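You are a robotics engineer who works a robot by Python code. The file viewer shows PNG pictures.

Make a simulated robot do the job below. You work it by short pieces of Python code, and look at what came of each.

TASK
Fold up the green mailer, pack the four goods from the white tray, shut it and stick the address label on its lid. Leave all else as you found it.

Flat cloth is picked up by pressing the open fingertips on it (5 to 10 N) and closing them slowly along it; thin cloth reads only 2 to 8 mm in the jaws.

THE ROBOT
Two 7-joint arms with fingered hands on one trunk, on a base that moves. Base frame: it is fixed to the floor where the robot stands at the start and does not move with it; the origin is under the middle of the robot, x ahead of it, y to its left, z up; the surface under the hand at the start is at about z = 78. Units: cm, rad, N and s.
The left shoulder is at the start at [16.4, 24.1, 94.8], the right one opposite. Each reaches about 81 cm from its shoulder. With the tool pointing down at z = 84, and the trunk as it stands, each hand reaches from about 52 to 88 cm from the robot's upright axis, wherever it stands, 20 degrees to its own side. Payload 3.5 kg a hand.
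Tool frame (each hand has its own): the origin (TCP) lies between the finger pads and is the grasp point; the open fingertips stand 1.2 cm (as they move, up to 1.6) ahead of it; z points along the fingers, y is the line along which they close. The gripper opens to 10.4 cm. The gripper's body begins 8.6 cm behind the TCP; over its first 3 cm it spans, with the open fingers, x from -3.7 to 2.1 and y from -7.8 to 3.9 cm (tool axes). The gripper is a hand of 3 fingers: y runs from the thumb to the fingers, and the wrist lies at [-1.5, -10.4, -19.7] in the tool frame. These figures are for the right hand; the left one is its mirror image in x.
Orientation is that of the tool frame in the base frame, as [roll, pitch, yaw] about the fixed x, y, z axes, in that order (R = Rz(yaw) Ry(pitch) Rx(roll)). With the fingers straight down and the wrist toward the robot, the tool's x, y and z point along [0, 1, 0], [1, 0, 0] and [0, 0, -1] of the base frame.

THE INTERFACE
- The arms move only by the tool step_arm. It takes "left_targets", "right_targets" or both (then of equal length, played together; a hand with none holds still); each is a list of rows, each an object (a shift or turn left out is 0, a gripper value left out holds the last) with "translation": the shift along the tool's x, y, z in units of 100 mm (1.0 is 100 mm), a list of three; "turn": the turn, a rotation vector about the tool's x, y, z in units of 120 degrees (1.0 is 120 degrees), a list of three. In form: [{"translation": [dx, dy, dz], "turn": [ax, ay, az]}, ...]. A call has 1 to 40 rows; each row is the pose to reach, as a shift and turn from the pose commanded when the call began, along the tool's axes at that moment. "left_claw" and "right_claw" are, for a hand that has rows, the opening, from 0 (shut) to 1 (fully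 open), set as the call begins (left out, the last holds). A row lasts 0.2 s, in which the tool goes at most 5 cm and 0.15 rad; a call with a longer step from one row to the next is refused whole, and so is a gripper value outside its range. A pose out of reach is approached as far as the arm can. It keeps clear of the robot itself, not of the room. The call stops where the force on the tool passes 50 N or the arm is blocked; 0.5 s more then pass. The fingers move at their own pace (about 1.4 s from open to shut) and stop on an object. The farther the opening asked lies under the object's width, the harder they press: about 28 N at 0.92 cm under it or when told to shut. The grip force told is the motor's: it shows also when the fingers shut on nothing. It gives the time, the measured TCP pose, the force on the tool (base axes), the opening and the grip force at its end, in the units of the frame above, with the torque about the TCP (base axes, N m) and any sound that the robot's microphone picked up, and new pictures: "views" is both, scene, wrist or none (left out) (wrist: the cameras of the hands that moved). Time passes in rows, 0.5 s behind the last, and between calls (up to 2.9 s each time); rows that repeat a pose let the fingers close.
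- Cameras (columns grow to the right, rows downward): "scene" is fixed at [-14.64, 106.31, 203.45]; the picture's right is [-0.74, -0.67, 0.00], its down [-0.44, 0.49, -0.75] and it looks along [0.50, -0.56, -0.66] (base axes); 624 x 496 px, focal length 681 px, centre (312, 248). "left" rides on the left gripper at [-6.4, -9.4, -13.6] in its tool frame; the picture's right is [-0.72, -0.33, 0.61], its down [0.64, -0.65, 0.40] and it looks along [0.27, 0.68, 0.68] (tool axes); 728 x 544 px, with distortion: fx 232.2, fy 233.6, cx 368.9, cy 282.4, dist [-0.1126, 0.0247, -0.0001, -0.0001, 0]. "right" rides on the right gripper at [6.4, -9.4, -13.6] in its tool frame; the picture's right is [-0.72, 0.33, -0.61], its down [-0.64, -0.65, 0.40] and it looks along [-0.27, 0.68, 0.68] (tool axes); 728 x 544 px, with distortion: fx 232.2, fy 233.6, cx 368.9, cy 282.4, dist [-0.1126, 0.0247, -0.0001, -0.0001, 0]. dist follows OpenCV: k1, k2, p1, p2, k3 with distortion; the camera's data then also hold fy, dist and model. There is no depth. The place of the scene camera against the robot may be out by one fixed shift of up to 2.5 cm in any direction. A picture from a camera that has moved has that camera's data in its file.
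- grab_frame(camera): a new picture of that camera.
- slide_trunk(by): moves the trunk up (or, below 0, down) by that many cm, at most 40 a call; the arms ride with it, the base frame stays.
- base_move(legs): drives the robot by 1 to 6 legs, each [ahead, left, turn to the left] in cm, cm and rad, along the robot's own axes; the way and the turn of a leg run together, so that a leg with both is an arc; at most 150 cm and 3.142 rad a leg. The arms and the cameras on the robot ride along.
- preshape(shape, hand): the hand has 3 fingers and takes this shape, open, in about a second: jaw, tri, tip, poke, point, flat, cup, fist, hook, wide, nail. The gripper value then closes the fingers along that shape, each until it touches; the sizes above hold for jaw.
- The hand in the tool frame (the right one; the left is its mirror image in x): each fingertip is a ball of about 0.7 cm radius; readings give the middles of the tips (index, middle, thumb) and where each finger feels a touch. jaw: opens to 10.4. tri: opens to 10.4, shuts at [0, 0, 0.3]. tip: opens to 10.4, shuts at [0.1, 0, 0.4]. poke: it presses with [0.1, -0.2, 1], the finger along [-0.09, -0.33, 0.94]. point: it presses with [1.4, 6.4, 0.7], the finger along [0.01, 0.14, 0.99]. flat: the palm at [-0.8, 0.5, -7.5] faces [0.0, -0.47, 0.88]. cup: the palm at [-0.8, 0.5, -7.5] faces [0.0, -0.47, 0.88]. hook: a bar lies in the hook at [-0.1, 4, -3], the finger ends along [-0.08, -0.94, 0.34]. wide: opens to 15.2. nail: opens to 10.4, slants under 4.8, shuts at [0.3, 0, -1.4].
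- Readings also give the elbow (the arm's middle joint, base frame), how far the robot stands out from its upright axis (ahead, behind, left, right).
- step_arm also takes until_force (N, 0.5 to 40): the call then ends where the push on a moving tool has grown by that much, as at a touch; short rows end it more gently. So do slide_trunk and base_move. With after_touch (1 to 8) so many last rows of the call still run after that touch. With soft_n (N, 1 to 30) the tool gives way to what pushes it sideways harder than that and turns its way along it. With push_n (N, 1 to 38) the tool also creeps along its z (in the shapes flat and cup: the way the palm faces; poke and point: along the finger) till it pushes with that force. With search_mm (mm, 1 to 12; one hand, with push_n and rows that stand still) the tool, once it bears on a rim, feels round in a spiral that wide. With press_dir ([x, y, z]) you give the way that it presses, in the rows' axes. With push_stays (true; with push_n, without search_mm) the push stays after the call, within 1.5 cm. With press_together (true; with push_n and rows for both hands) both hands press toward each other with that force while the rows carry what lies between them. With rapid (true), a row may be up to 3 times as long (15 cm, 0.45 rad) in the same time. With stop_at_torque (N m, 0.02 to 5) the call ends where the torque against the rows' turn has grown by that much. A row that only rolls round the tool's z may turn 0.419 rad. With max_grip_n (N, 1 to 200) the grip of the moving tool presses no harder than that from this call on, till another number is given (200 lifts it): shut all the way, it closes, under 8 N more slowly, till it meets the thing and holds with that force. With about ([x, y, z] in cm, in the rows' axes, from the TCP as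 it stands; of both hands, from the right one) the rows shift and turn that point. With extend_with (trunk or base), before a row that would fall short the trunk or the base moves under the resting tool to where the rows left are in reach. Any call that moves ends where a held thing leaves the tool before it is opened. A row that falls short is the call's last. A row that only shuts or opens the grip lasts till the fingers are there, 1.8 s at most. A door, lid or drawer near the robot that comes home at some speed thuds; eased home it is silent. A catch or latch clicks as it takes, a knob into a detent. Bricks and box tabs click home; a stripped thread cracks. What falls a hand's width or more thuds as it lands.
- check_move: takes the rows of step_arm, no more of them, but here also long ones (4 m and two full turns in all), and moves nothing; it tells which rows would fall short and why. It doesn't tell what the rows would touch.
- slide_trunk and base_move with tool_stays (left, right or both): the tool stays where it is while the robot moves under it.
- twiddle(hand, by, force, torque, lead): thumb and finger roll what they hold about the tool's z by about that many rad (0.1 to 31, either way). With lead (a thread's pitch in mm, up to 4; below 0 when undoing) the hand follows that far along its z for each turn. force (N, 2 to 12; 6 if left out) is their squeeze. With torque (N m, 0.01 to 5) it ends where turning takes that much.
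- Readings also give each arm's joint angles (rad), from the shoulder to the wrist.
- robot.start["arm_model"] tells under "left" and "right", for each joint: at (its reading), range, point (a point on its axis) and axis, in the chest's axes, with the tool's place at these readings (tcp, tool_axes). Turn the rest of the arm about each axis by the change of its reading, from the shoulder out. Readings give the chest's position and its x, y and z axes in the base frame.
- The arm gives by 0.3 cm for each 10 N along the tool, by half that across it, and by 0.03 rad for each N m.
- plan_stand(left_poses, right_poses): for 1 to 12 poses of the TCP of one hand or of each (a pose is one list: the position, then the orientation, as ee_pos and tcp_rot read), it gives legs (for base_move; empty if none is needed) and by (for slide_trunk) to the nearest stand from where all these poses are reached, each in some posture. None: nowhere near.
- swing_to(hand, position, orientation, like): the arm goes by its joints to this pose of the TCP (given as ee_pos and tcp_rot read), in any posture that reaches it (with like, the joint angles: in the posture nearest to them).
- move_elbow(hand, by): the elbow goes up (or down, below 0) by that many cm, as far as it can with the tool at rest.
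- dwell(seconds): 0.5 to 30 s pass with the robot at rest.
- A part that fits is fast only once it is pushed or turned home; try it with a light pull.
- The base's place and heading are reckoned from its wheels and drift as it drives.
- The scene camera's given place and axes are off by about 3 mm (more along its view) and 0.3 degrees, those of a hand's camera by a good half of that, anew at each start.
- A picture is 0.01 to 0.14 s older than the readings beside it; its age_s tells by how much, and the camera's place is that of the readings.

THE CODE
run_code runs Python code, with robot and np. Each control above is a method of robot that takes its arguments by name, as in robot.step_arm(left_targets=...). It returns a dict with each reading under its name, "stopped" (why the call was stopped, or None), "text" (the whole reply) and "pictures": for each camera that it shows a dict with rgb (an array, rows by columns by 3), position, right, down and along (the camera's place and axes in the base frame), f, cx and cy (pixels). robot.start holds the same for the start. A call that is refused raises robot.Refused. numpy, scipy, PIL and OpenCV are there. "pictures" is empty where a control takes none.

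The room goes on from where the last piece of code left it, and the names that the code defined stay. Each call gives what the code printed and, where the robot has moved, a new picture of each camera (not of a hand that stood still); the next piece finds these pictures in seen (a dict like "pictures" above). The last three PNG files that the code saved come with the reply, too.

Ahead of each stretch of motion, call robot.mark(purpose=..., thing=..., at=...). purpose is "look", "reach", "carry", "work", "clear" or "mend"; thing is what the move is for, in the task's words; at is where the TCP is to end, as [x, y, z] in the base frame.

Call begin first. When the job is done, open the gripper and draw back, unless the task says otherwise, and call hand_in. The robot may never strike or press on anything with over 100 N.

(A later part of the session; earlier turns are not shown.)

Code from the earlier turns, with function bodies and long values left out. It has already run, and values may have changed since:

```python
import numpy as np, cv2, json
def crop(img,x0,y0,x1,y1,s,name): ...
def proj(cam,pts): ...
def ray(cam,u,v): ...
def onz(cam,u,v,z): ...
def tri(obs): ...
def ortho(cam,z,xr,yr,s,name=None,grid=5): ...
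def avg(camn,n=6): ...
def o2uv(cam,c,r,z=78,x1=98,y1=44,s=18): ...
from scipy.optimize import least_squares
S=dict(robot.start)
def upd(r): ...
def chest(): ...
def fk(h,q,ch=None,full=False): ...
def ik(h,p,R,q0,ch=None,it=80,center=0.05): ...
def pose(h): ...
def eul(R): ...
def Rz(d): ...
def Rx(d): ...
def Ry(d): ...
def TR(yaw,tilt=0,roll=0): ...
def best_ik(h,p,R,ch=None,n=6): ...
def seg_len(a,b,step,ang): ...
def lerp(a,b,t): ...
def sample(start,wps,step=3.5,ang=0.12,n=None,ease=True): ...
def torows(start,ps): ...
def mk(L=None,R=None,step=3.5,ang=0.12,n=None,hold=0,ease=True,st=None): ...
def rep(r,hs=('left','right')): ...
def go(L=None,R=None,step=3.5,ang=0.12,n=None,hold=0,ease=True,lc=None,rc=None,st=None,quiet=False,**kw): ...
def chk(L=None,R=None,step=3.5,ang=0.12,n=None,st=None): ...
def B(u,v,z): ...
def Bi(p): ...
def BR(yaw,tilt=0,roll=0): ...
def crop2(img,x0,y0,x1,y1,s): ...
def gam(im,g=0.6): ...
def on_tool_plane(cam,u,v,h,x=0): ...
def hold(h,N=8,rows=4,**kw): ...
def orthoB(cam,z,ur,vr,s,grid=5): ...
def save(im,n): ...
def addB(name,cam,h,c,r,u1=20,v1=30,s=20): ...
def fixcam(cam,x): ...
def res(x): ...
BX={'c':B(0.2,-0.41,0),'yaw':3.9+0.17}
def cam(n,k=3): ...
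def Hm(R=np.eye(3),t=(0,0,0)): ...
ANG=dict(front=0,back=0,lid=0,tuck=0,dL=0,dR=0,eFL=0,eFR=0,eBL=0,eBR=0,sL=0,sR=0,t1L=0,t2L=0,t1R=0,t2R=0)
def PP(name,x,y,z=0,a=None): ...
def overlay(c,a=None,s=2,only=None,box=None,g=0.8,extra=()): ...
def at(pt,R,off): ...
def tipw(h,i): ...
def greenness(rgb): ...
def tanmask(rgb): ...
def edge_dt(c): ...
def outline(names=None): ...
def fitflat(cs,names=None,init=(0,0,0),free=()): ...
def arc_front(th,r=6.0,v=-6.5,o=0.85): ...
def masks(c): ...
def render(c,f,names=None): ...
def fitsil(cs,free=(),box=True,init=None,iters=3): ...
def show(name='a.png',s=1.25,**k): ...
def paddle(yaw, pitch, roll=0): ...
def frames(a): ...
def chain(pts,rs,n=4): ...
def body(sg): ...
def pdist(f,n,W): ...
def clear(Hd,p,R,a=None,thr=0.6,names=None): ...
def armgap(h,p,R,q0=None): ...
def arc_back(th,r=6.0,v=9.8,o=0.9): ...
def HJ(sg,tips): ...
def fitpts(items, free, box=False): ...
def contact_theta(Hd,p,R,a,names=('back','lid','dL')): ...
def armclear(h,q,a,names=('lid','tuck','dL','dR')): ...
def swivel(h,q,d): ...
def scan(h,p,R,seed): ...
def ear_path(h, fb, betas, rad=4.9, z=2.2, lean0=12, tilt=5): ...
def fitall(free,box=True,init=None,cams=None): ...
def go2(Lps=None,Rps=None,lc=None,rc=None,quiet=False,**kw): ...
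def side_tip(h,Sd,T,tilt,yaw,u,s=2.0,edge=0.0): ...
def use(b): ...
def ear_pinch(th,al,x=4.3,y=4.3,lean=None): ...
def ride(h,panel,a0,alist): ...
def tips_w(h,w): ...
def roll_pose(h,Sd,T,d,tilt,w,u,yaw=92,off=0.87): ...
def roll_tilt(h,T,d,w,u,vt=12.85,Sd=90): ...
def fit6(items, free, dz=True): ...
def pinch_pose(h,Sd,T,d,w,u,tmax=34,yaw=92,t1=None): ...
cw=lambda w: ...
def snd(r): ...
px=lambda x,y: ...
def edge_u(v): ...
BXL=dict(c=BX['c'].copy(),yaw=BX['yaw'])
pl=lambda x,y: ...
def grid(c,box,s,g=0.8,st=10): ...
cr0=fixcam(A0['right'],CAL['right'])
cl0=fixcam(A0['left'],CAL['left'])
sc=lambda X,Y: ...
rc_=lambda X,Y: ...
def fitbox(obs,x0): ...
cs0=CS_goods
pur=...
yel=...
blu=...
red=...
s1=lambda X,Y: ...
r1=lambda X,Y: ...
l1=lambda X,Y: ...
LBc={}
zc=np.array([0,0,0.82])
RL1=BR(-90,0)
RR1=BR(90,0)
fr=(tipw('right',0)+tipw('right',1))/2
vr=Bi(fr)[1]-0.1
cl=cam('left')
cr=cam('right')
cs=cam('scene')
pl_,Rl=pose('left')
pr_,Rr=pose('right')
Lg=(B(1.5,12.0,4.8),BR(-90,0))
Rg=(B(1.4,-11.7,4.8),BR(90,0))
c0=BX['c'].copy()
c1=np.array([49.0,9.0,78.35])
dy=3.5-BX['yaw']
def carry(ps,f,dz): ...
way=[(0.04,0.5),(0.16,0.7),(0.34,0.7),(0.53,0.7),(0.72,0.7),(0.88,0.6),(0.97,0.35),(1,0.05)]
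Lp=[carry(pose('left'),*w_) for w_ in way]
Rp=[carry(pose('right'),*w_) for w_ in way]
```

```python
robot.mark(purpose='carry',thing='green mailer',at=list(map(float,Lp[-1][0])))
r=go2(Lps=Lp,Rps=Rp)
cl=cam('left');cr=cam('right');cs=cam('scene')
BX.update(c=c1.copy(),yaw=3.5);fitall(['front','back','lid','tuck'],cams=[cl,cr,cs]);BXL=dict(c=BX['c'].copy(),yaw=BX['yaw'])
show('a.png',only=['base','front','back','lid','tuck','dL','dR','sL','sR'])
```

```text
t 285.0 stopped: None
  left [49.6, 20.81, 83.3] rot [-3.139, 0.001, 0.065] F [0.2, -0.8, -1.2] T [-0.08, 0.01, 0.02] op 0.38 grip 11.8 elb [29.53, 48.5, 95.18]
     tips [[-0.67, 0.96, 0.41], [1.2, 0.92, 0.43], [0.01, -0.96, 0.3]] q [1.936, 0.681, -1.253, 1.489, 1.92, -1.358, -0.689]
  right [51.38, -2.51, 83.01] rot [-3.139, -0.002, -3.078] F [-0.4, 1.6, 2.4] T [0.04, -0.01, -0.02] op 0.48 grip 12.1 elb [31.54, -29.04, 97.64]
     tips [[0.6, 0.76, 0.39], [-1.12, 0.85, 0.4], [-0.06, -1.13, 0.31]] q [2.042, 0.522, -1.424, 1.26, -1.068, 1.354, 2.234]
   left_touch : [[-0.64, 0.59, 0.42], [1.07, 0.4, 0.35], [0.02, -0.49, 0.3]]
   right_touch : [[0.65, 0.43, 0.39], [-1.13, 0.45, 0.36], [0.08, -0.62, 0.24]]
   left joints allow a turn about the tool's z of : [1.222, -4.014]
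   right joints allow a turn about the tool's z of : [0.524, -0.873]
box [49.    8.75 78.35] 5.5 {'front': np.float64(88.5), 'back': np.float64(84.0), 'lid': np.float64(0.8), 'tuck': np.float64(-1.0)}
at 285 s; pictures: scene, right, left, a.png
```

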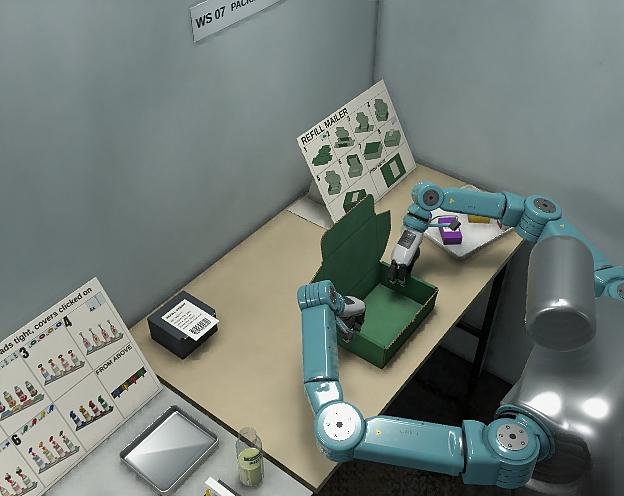

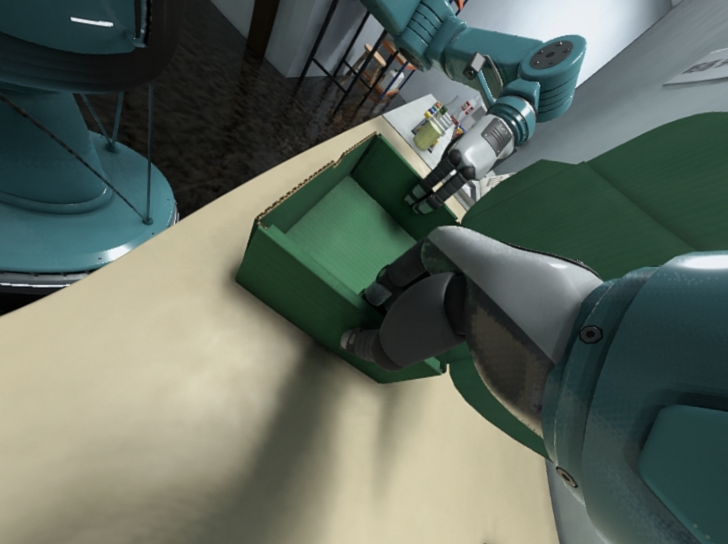

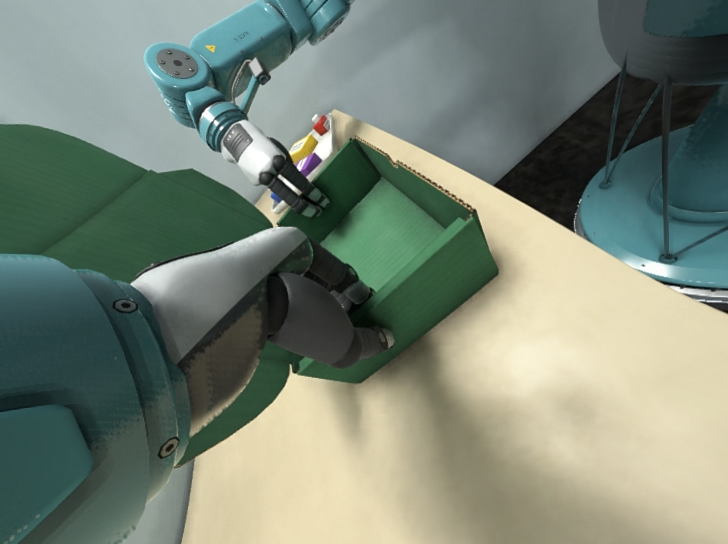

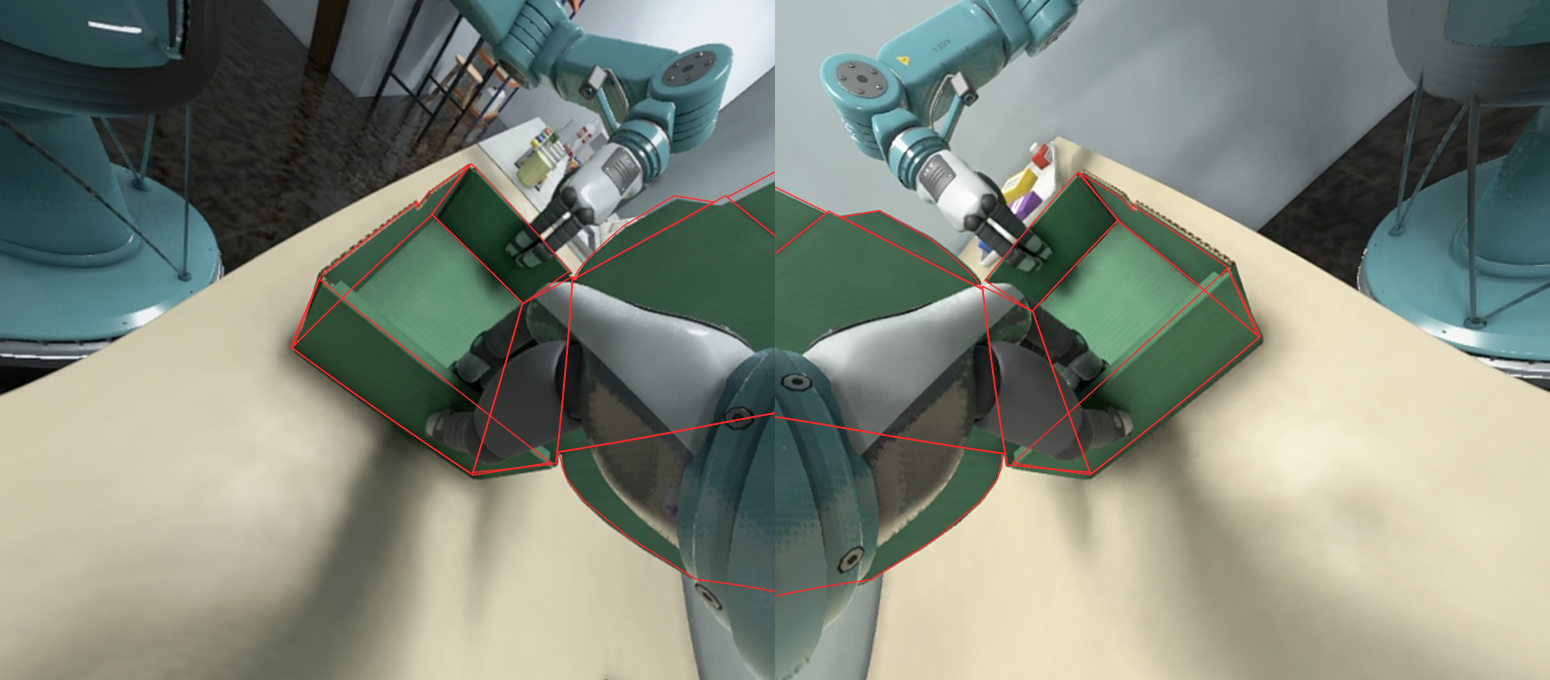

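```python
def wallgap(h,q):
    pts=fk(h,q,None,True)[2];n=Rz(4.1)[:,1];return round(min((pts[i]-[41.8,-57.1,0])@n for i in(3,5))-5,1)
def trypose(h,p,R,q0,name=''):
    q,ep,er,m=ik(h,np.array(p,float),R,q0,center=0.02,it=70);pts=fk(h,q,None,True)[2]
    print(name,'err %.1f %.2f marg %.2f'%(ep,er,m),q.round(2),'el',pts[3].round(0),'wr',pts[5].round(0),'wall',wallgap(h,q));return q
q0=S['right_joint angles']
for roll in(0,-12,-22):
    print('roll',roll)
    trypose('right',[54.57,-45.11,80],TR(37,0,roll),q0,'yel')
    trypose('right',[55.05,-30.89,80],TR(45,0,roll),q0,'pur')
    trypose('right',[64.27,-31.53,82],TR(50,0,roll),q0,'blu')
    trypose('right',[45.23,-45.08,82],TR(50,0,roll),q0,'red50')
    trypose('right',[45.23,-45.08,82],TR(25,0,roll),q0,'red25')
    trypose('right',B(1.6,4.2,1.8),BR(90,0,roll),q0,'yel place')
    trypose('right',B(-4.2,-6,3.8),BR(90,0,roll),q0,'ink place')
    trypose('right',B(1.6,4.2,11),BR(90,0,roll),q0,'yel over')
```

```text
roll 0
yel err 0.0 0.00 marg 0.66 [ 2.    1.02 -1.4   0.69 -1.17  1.34  2.13] el [ 22. -41.  96.] wr [ 47. -53. 100.] wall -0.9
pur err 0.0 0.00 marg 0.52 [ 2.    1.06 -1.45  1.25 -1.22  1.17  2.48] el [ 21. -41.  96.] wr [ 49. -39. 100.] wall 12.1
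blu err 1.9 0.01 marg 0.30 [ 2.06  0.56 -1.41  0.33 -1.16  1.41  2.02] el [ 31. -30.  98.] wr [ 57. -40. 101.] wall 11.3
red50 err 0.0 0.00 marg 0.54 [ 1.99  1.33 -1.35  1.12 -1.1   1.47  2.07] el [ 14. -45.  96.] wr [ 40. -54. 102.] wall -1.8
red25 err 0.0 0.00 marg 0.39 [ 1.96  1.48 -1.35  1.42 -1.29  1.21  2.61] el [  9. -46.  96.] wr [ 36. -51. 102.] wall 1.6
yel place err 0.0 0.00 marg 0.54 [ 2.04  0.14 -1.52  1.09 -1.09  1.17  2.35] el [ 34. -18.  98.] wr [ 53.   3. 100.] wall 34.5
ink place err 0.0 0.00 marg 0.57 [ 2.09  0.55 -1.52  1.57 -1.07  1.17  2.43] el [ 31. -30.  99.] wr [ 48.  -8. 102.] wall 22.9
yel over err 0.0 0.00 marg 0.49 [ 2.21  0.09 -1.48  0.96 -0.99  1.32  2.36] el [ 33. -16. 103.] wr [ 53.   3. 109.] wall 36.2
roll -12
yel err 0.0 0.00 marg 0.74 [ 1.96  1.19 -1.39  1.1  -1.32  1.12  2.26] el [ 18. -43.  96.] wr [ 45. -49. 100.] wall 2.6
pur err 0.0 0.00 marg 0.41 [ 1.98  1.15 -1.43  1.49 -1.45  1.04  2.59] el [ 19. -43.  96.] wr [ 46. -36. 100.] wall 10.9
blu err 0.0 0.00 marg 0.70 [ 2.04  0.73 -1.41  0.74 -1.29  1.19  2.14] el [ 28. -35.  97.] wr [ 56. -38. 102.] wall 13.2
red50 err 0.0 0.00 marg 0.75 [ 1.93  1.47 -1.31  1.39 -1.18  1.26  2.09] el [ 10. -46.  96.] wr [ 37. -51. 102.] wall 1.1
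red25 err 0.0 0.00 marg 0.29 [ 1.95  1.55 -1.34  1.64 -1.5   1.1   2.71] el [  7. -46.  96.] wr [ 35. -47. 102.] wall 5.5
yel place err 0.0 0.00 marg 0.54 [ 2.05  0.25 -1.54  1.37 -1.3   0.99  2.46] el [ 34. -21.  98.] wr [ 49.   2. 100.] wall 31.3
ink place err 0.0 0.00 marg 0.50 [ 2.08  0.64 -1.49  1.78 -1.28  1.04  2.5 ] el [ 30. -32.  98.] wr [ 44.  -8. 102.] wall 20.7
yel over err 0.0 0.00 marg 0.55 [ 2.22  0.21 -1.48  1.26 -1.17  1.13  2.45] el [ 33. -20. 103.] wr [ 49.   2. 109.] wall 32.5
roll -22
yel err 0.0 0.00 marg 0.64 [ 1.93  1.29 -1.39  1.33 -1.49  0.97  2.37] el [ 15. -45.  95.] wr [ 43. -47.  99.] wall 5.4
pur err 0.0 0.00 marg 0.30 [ 1.93  1.2  -1.39  1.66 -1.68  0.97  2.71] el [ 17. -44.  95.] wr [ 43. -34.  99.] wall 10.3
blu err 0.0 0.00 marg 0.72 [ 2.01  0.87 -1.42  1.06 -1.46  1.02  2.28] el [ 25. -38.  97.] wr [ 53. -36. 101.] wall 15.4
red50 err 0.0 0.00 marg 0.91 [ 1.9   1.57 -1.31  1.59 -1.26  1.07  2.09] el [  6. -47.  96.] wr [ 34. -49. 101.] wall 3.4
red25 err 0.0 0.00 marg 0.19 [ 1.95  1.6  -1.37  1.8  -1.7   1.02  2.81] el [  6. -47.  96.] wr [ 33. -44. 101.] wall 8.0
yel place err 0.0 0.00 marg 0.41 [ 2.02  0.31 -1.51  1.56 -1.56  0.9   2.59] el [ 33. -23.  97.] wr [45.  2. 99.] wall 29.4
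ink place err 0.0 0.00 marg 0.41 [ 2.03  0.7  -1.45  1.94 -1.51  0.96  2.59] el [ 29. -34.  97.] wr [ 40.  -9. 101.] wall 19.2
yel over err 0.0 0.00 marg 0.45 [ 2.21  0.28 -1.47  1.47 -1.37  1.02  2.55] el [ 33. -22. 103.] wr [ 45.   2. 108.] wall 30.3
at 285 s; pictures: none, as the robot has not moved
```

```python
def smooth(start,wps,n=None,step=4.0,ang=0.13,cut=0.3):
    # corner-rounded path through the waypoints, eased at both ends
    W=[start]+list(wps)
    for _ in range(2):
        N=[W[0]]
        for i in range(len(W)-1):
            a,b=W[i],W[i+1];L=np.linalg.norm(b[0]-a[0]);c=min(cut,3.0/max(L,1e-6))
            if i>0:N.append(lerp(a,b,c))
            if i<len(W)-2:N.append(lerp(a,b,1-c))
        W=N+[W[-1]]
    nn=n or sample(W[0],W[1:],step,ang)+1
    Ls=np.array([max(1e-6,seg_len(W[i],W[i+1],step,ang)) for i in range(len(W)-1)]);C=np.r_[0,np.cumsum(Ls)]
    w=np.ones(nn)
    if nn>5: w[0]=0.45;w[1]=0.85;w[-1]=0.35;w[-2]=0.75
    elif nn>2: w[0]=w[-1]=0.6
    out=[]
    for t in np.cumsum(w)/w.sum()*C[-1]:
        i=min(len(Ls)-1,np.searchsorted(C,t,side='right')-1);out.append(lerp(W[i],W[i+1],min(1,(t-C[i])/Ls[i])))
    return out
def up_(ps,dz): return (ps[0]+np.array([0,0,dz]),ps[1])
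gy=at([54.57,-45.11,79.7],TR(37.1,0,-17),[-0.15,0,0.35])
pr=pose('right');pl0=pose('left')
Rp=[pr]+smooth(pr,[(pr[0]+[-0.5,-0.3,6.5],pr[1]),up_(gy,8.5),gy])
wait=(B(-1,19,13),BR(-80,5))
Lp=[pl0]+smooth(pl0,[up_(pl0,6.5),wait],step=3)
Hr=HJ(1,tips_w('right',9.4))
for p,R in Rp: 
    c_=clear(Hr,p,R,thr=0.8)
    if c_: print(Bi(p).round(1),c_)
print(len(Rp),robot.check_move(right_targets=torows(pr,Rp))['text'])
```

```text
[  0.3 -53.9   1.6] {'index/table': 0.7}
17 every row is in reach
right fingertips at the last pose, as now bent (base frame): [[54.6, -44.3, 79.5], [55.6, -45.5, 80.0], [53.4, -45.8, 79.8]]
at 285 s; pictures: scene
```

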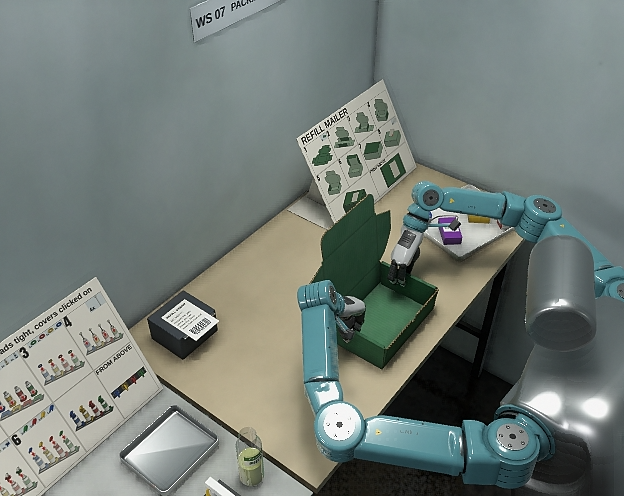

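```python
robot.mark(purpose='reach',thing='yellow box in the white tray',at=list(map(float,gy[0])))
r=go2(Lps=Lp,Rps=Rp,lc=0.4,rc=0.78)
cr=cam('right');cl=cam('left');cs=cam('scene')
def boxedges(c,x,im,s,box,col=(0,255,255),T=None):
    Cs=[np.array([x[0],x[1],x[6]])+Rz(x[2])@np.array([a*x[3]/2,b*x[4]/2,t*x[5]]) for t in(0,1) for a,b in((1,1),(1,-1),(-1,-1),(-1,1))]
    for i,j in[(0,1),(1,2),(2,3),(3,0),(4,5),(5,6),(6,7),(7,4),(0,4),(1,5),(2,6),(3,7)]:
        q=(proj(c,np.linspace(Cs[i],Cs[j],8))+.5-np.array(box[:2]))*s
        cv2.polylines(im,[np.int32(q)],False,col,1,cv2.LINE_AA)
    return im
bx=(200,130,600,500);im=overlay(cr,s=3,box=bx,only=[]).copy()
for x in(yel,pur,blu,red): boxedges(cr,x,im,3,bx)
save(im,'a.png')
```

```text
t 290.2 stopped: None
  left [46.26, 27.52, 91.37] rot [3.054, -0.001, 0.266] F [0.0, 0.0, -0.9] T [0.03, -0.01, 0.01] op 3.95 grip 0.0 elb [24.11, 54.77, 97.67]
     tips [[-0.64, 2.87, 0.38], [1.16, 2.81, 0.45], [-0.05, -2.88, 0.37]] q [2.049, 0.949, -1.175, 1.662, 2.026, -1.377, -0.508]
  right [54.44, -45.19, 80.09] rot [-3.137, 0.297, 2.215] F [-0.4, 0.5, -0.6] T [-0.02, 0.02, -0.03] op 8.13 grip 0.1 elb [15.89, -44.17, 96.5]
     tips [[0.6, 4.8, 0.42], [-1.09, 4.69, 0.4], [-0.01, -4.8, 0.29]] q [2.054, 1.257, -1.532, 1.23, -1.358, 1.019, 2.313]
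   left joints allow a turn about the tool's z of : [1.745, -3.84]
   right joints allow a turn about the tool's z of : [0.349, -0.698]
at 290 s; pictures: scene, right, left, a.png
```

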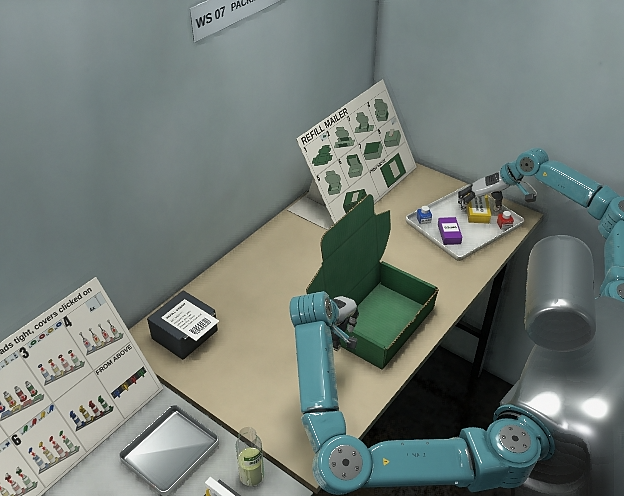

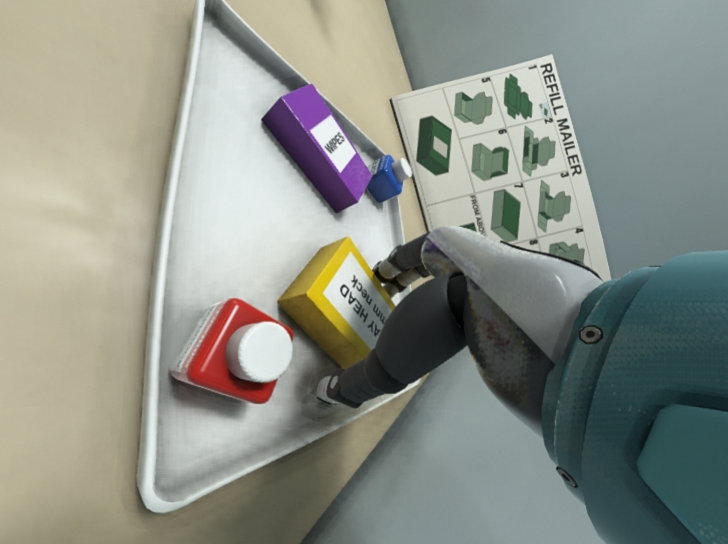

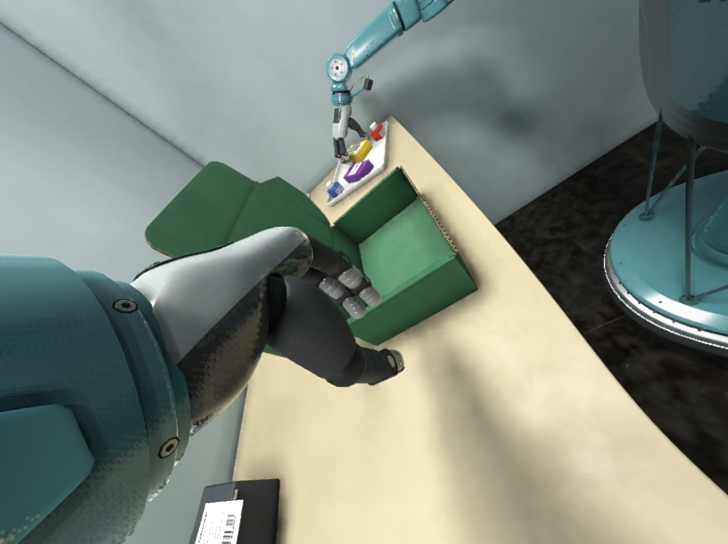

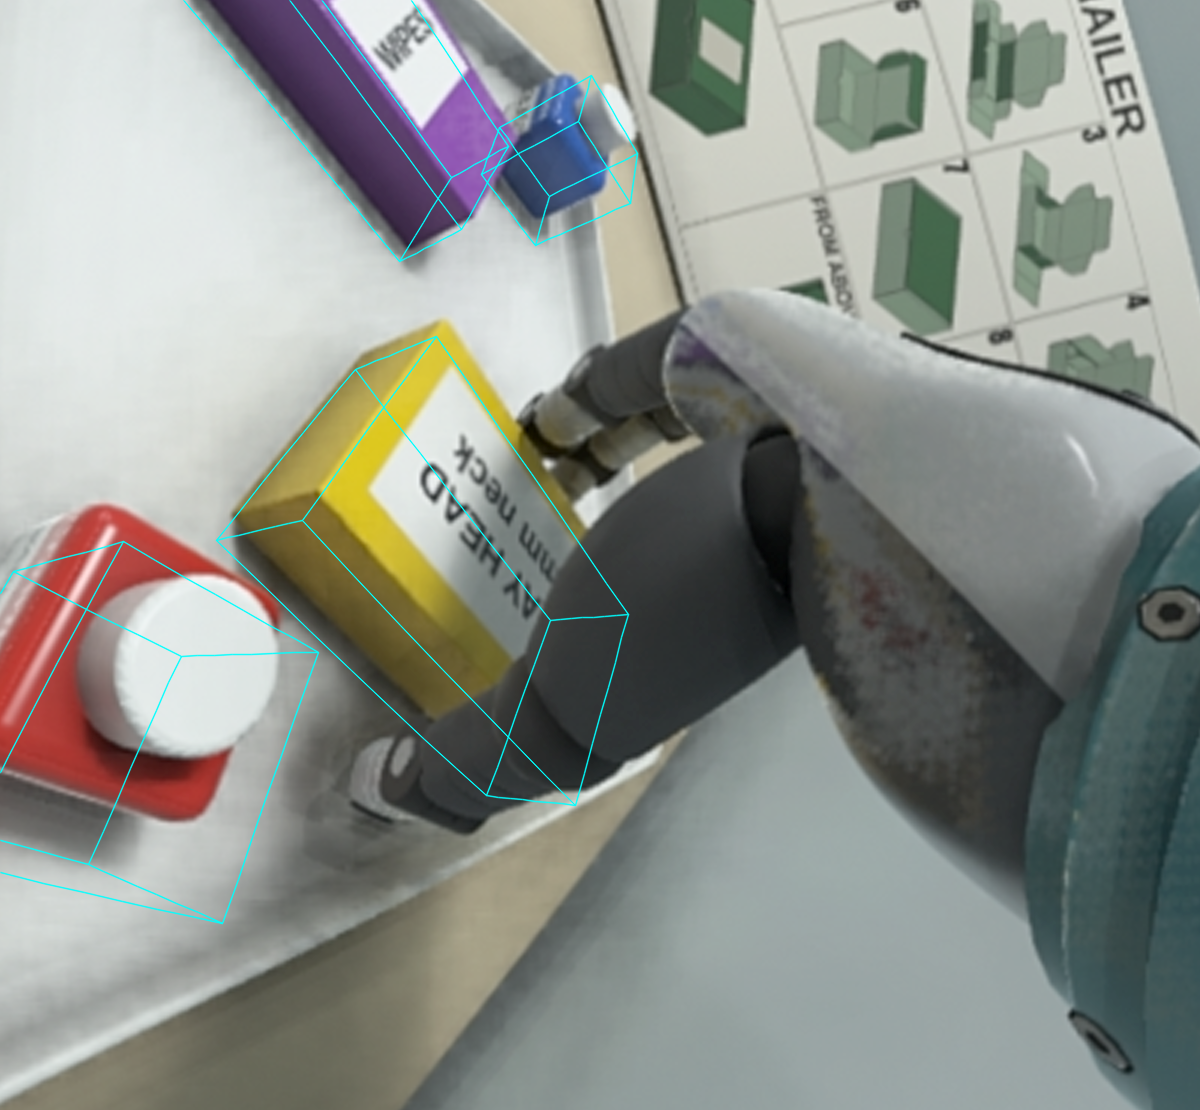

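```python
crG=cam('right',5)
save(np.hstack([grid(crG,(250,70,420,230),6),grid(crG,(160,260,320,420),6)]),'a.png')
```

```text
at 290 s; pictures: a.png
```

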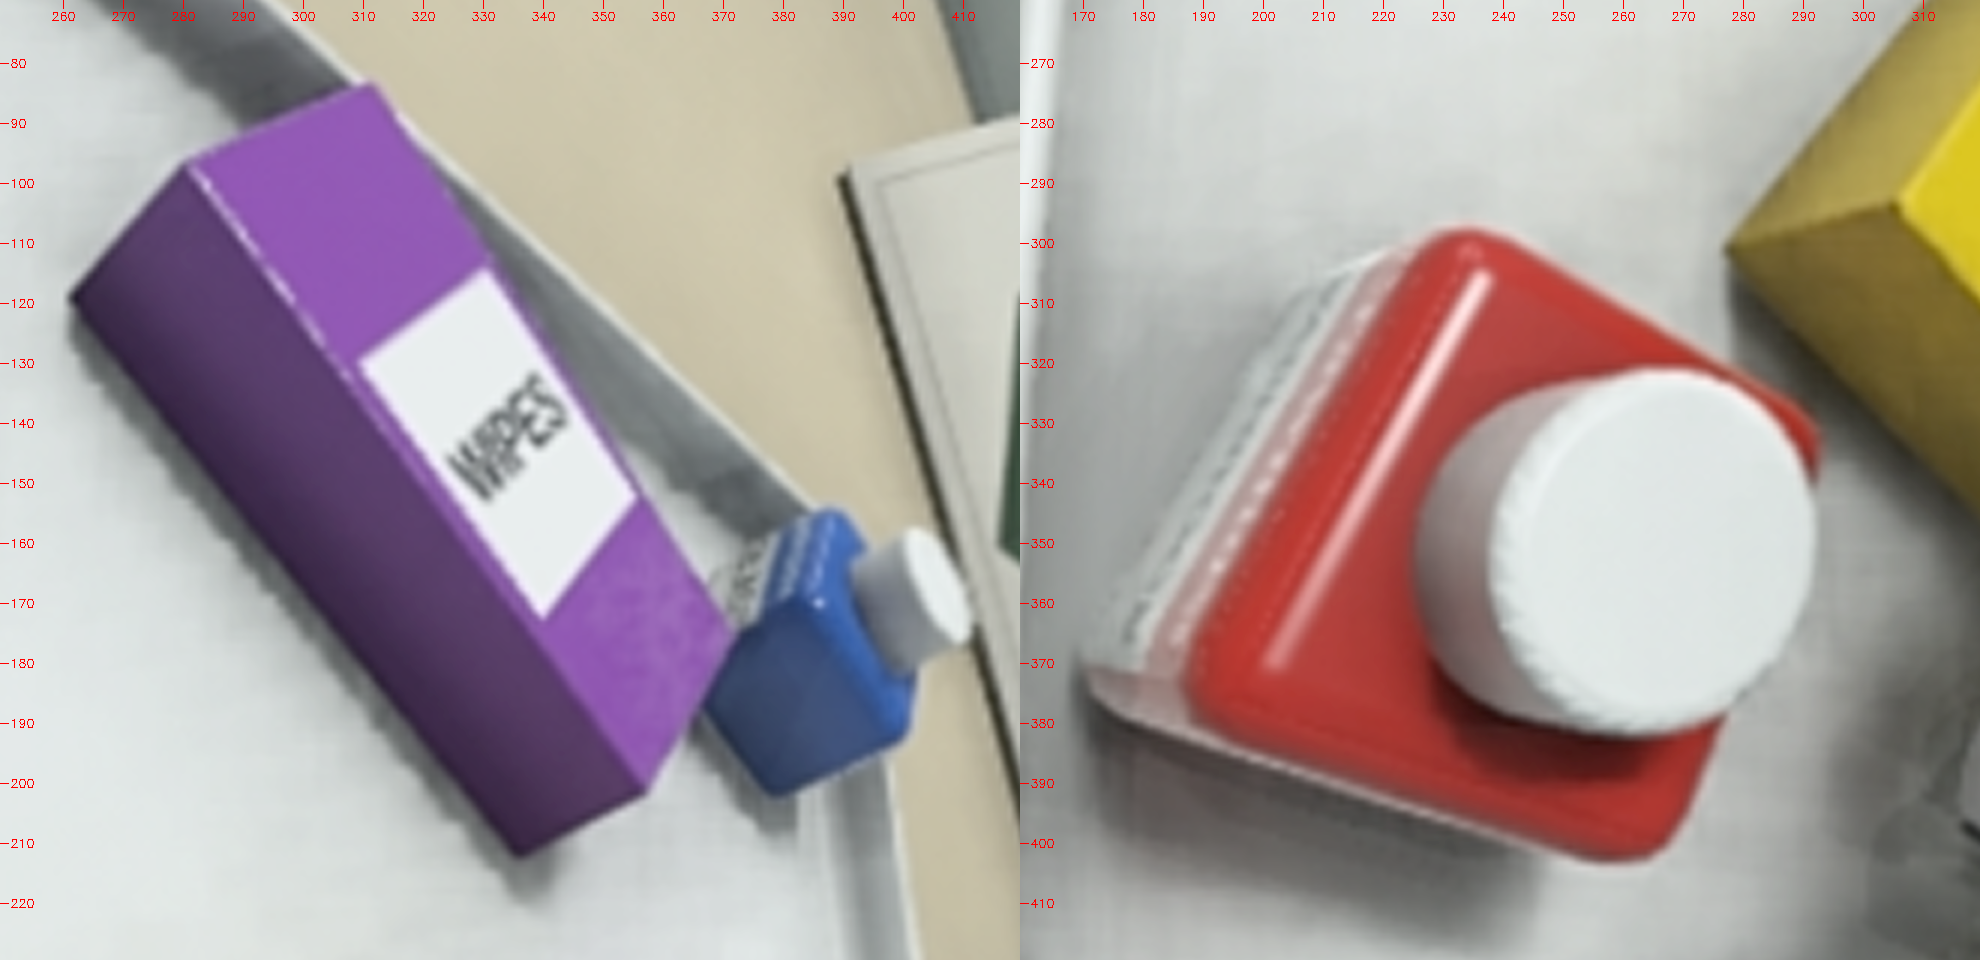

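```python
g1=lambda X,Y:(250+X/6-.5,70+Y/6-.5);g2=lambda X,Y:(160+(X-1020)/6-.5,260+Y/6-.5);g3=lambda X,Y:(200+X/3-.5,130+Y/3-.5)
def refit(obs,x0,free=(0,1,2,6)):
    def res(y):
        x=x0.copy();x[list(free)]=y;o=[]
        for c,(a,b,t),uv in obs: o+=list(proj(c,np.array([x[0],x[1],x[6]])+Rz(x[2])@np.array([a*x[3]/2,b*x[4]/2,t*x[5]]))-uv)
        return np.r_[o,(x[6]-78.25)*2]
    s=least_squares(res,x0[list(free)]);x=x0.copy();x[list(free)]=s.x;print(x.round(2),(x-x0)[:3].round(2),'rms',np.sqrt(np.mean(s.fun**2)).round(2));return x
yel2=refit([(crG,(-1,1,1),g3(443,319)),(crG,(-1,-1,1),g2(1897,203)),(crG,(-1,-1,0),g2(1724,250)),(crG,(-1,1,0),g3(358,355))],yel)
pur2=refit([(crG,(-1,1,1),g1(372,82)),(crG,(-1,-1,1),g1(187,162)),(crG,(-1,-1,0),g1(66,298)),(crG,(1,-1,0),g1(520,862)),(crG,(1,-1,1),g1(648,793)),(crG,(1,1,1),g1(737,630))],pur)
for z in (82.45,82.65,82.85): print(z,'red cap',onz(crG,*g2(1657,552),z).round(2),'dia',np.linalg.norm(onz(crG,*g2(1675,368),z)-onz(crG,*g2(1635,738),z)).round(2),'blue cap',onz(crG,*g1(936,585),z).round(2))
print(tri([(crG,*g1(936,585)),(cr0,*rc_(527,208)),(cs0,*sc(305,400))]),tri([(crG,*g2(1657,552)),(cr0,*rc_(772,1190)),(cs0,*sc(1290,457))]))
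print('blue base far-right',onz(crG,*g1(773,803),78.25).round(2),'red base near-right',onz(crG,*g2(1075,690),78.25).round(2))
```

```text
[ 55.2  -44.58 -52.27  10.5    6.02   2.89  78.05] [0.63 0.53 0.68] rms 0.61
[ 55.3  -30.6  -45.     8.88   4.98   2.44  78.53] [0.25 0.29 0.03] rms 0.32
82.45 red cap [ 45.86 -44.37  82.45] dia 2.38 blue cap [ 65.58 -30.04  82.45]
82.65 red cap [ 45.75 -44.34  82.65] dia 2.33 blue cap [ 65.03 -30.33  82.65]
82.85 red cap [ 45.64 -44.3   82.85] dia 2.27 blue cap [ 64.48 -30.62  82.85]
(array([ 63.88, -30.89,  82.99]), [0.08144598629179528, 0.08858991522248807, 0.058317494593581744]) (array([ 45.24, -44.25,  83.18]), [0.20137374381973103, 0.16037294701691393, 0.14395266986461452])
blue base far-right [ 65.08 -32.85  78.25] red base near-right [ 43.33 -44.64  78.25]
at 290 s; pictures: none, as the robot has not moved
```

```python
gy2=at([yel2[0],yel2[1],79.7],TR(37.6,0,-17),[-0.15,0,0.35])
r=go2(Rps=[lerp(pose('right'),gy2,0.7),gy2,gy2],rc=0.0,max_grip_n=10)
fitall(['front','back','lid'],cams=[cl,cs]);BXL=dict(c=BX['c'].copy(),yaw=BX['yaw'])
print('right pinch in this frame',Bi([51.39,-2.59,83]).round(2),'left',Bi([49.6,20.8,83]).round(2))
save(np.hstack([overlay(cl,s=4,box=(140,140,490,360),only=['base','front','back','lid','tuck','dL','dR','sL','sR']),overlay(cs,s=4,box=(300,180,450,400),only=['base','front','back','lid','tuck','dL','dR','sL','sR'])]),'a.png')
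```

```text
t 291.3 stopped: None
  right [54.92, -44.13, 79.89] rot [3.137, 0.296, 2.231] F [0.2, 0.9, 0.2] T [0.0, -0.01, 0.0] op 5.88 grip 0.1 elb [16.2, -43.86, 96.36]
     tips [[0.59, 3.48, 0.37], [-1.11, 3.49, 0.36], [0.01, -3.91, 0.36]] q [2.046, 1.241, -1.529, 1.234, -1.351, 1.007, 2.311]
   right_touch : [[0.54, 2.75, 0.42], [-1.13, 2.82, 0.38], [-0.01, -3.26, 0.34]]
   right joints allow a turn about the tool's z of : [0.349, -0.698]
box [49.    8.85 78.35] 5.5 {'front': np.float64(101.0), 'back': np.float64(84.0), 'lid': np.float64(1.2)}
right pinch in this frame [  1.28 -11.62   4.65] left [ 1.74 11.84  4.65]
at 291 s; pictures: scene, right, a.png
```

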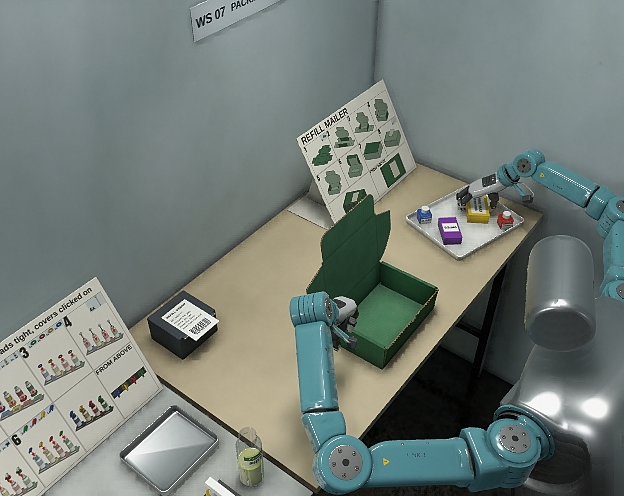

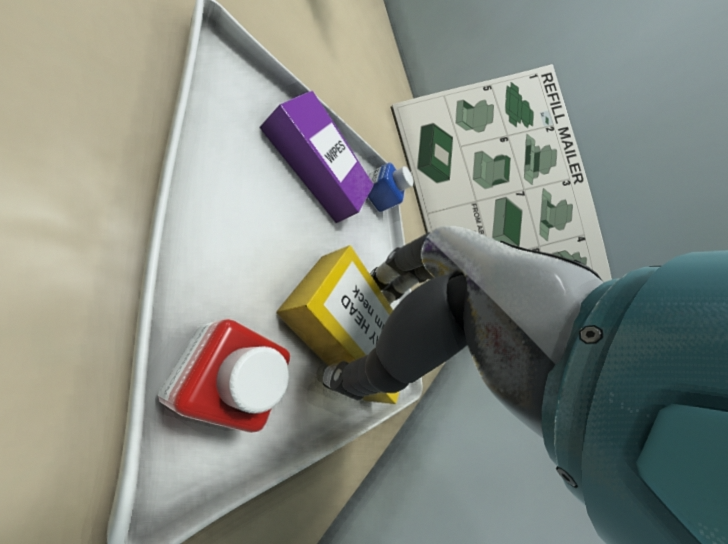

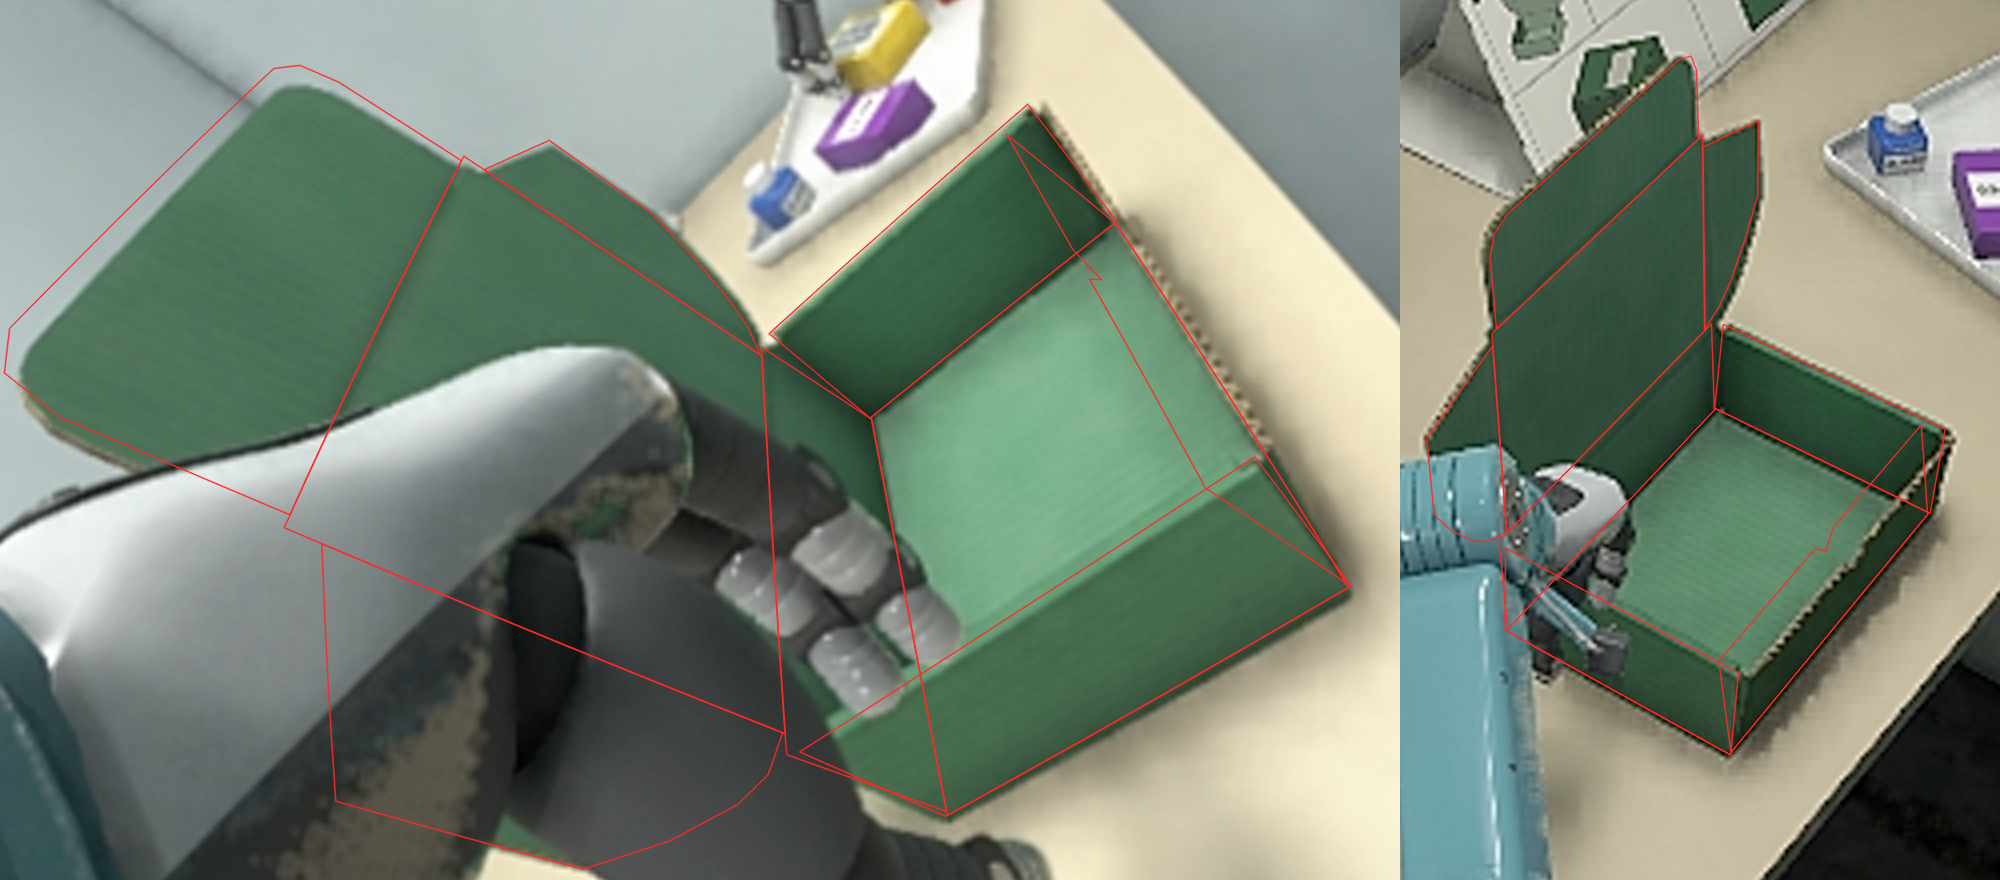

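```python
ANG.update(front=86)
def objH(x,ps):
    p,R=ps;pts=[np.array([x[0],x[1],x[6]])+Rz(x[2])@np.array([a*x[3]/2,b*x[4]/2,t*x[5]]) for a in(-1,-.5,0,.5,1) for b in(-1,0,1) for t in(0,1)]
    return {'obj':[(R.T@(q-p),0.0) for q in pts]}
def place_pose(x,ps,u,v,yawrel=0,zf=78.32):
    p,R=ps;c=np.array([x[0],x[1],78.2]);Q=Rz(BX['yaw']+yawrel-x[2]);t=B(u,v,0);t[2]=zf
    return (t+Q@(p-c),Q@R)
def report(H,path,thr=0.7):
    for p,R in path:
        c_=clear(H,p,R,thr=thr)
        if c_: print(Bi(p).round(1),c_)
pr=pose('right');yh=yel2.copy();yh[6]=78.2;yh[:2]=(pr[0]+pr[1]@np.array([-0.15,-0.22,0.35]))[:2]
pp=place_pose(yh,pr,1.6,4.0)
way=[up_(pr,6),(B(-1.5,-16,12.5),lerp(pr,pp,0.75)[1]),(B(0.3,4.2,11.5),pp[1]),pp]
Rp=[pr]+smooth(pr,way,step=4.2)
H={**HJ(1,S['right_fingertips']),**objH(yh,pr)};report(H,Rp[4:]);print('open:',clear(HJ(1,tips_w('right',8.7)),*pp,thr=1.2))
print(len(Rp),robot.check_move(right_targets=torows(pr,Rp))['text'])
```

```text
[1.2 4.2 3.1] {'index/t2L': 0.5, 'middle/t1L': 0.6, 'middle/t2L': 0.5}
[1.4 4.2 1.7] {'index/base': 0.4, 'index/t2L': 0.5, 'middle/t2L': 0.5, 'thumb/base': 0.5, 'obj/table': 0.3, 'obj/base': -0.1}
open: {'index/table': 0.8, 'index/base': 0.4, 'index/eBL': 0.8, 'index/eFL': 0.4, 'index/sL': 0.7, 'index/t2L': 0.1, 'middle/base': 0.9, 'middle/eBL': 0.4, 'middle/sL': 0.7, 'middle/t1L': 1.0, 'middle/t2L': 0.1, 'thumb/table': 1.0, 'thumb/base': 0.6}
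20 every row is in reach
right fingertips at the last pose, as now bent (base frame): [[49.3, 16.5, 79.4], [50.9, 16.6, 79.9], [50.5, 9.1, 79.7]]
at 291 s; pictures: scene
```

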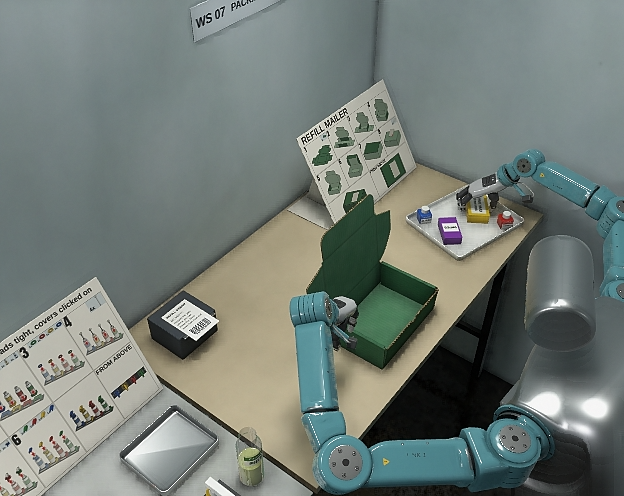

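```python
pp=place_pose(yh,pr,1.6,3.6)
way=[up_(pr,6),(B(-1.5,-16,12.5),lerp(pr,pp,0.75)[1]),(B(0.3,3.7,11.5),pp[1]),pp]
Rp=[pr]+smooth(pr,way,step=4.2)
robot.mark(purpose='carry',thing='yellow box',at=list(map(float,pp[0])))
r=go2(Rps=Rp)
cr=cam('right');cl=cam('left');cs=cam('scene')
save(np.hstack([overlay(cr,s=3,box=(180,130,500,430),only=['base','front']),overlay(cl,s=5,box=(300,150,490,330),only=[])]),'a.png')
```

```text
t 295.9 stopped: None
  right [50.09, 12.62, 79.95] rot [3.137, 0.302, -3.051] F [0.3, 0.2, -0.7] T [0.0, -0.04, 0.02] op 5.25 grip 9.9 elb [33.48, -22.63, 97.44]
     tips [[0.62, 3.2, 0.38], [-1.13, 3.21, 0.4], [0.02, -3.72, 0.31]] q [2.044, 0.307, -1.527, 1.499, -1.435, 0.934, 2.541]
   right_touch : [[0.64, 2.8, 0.44], [-1.11, 2.8, 0.46], [0.03, -3.22, 0.29]]
   right joints allow a turn about the tool's z of : [0.175, -1.396]
at 296 s; pictures: scene, right, a.png
```

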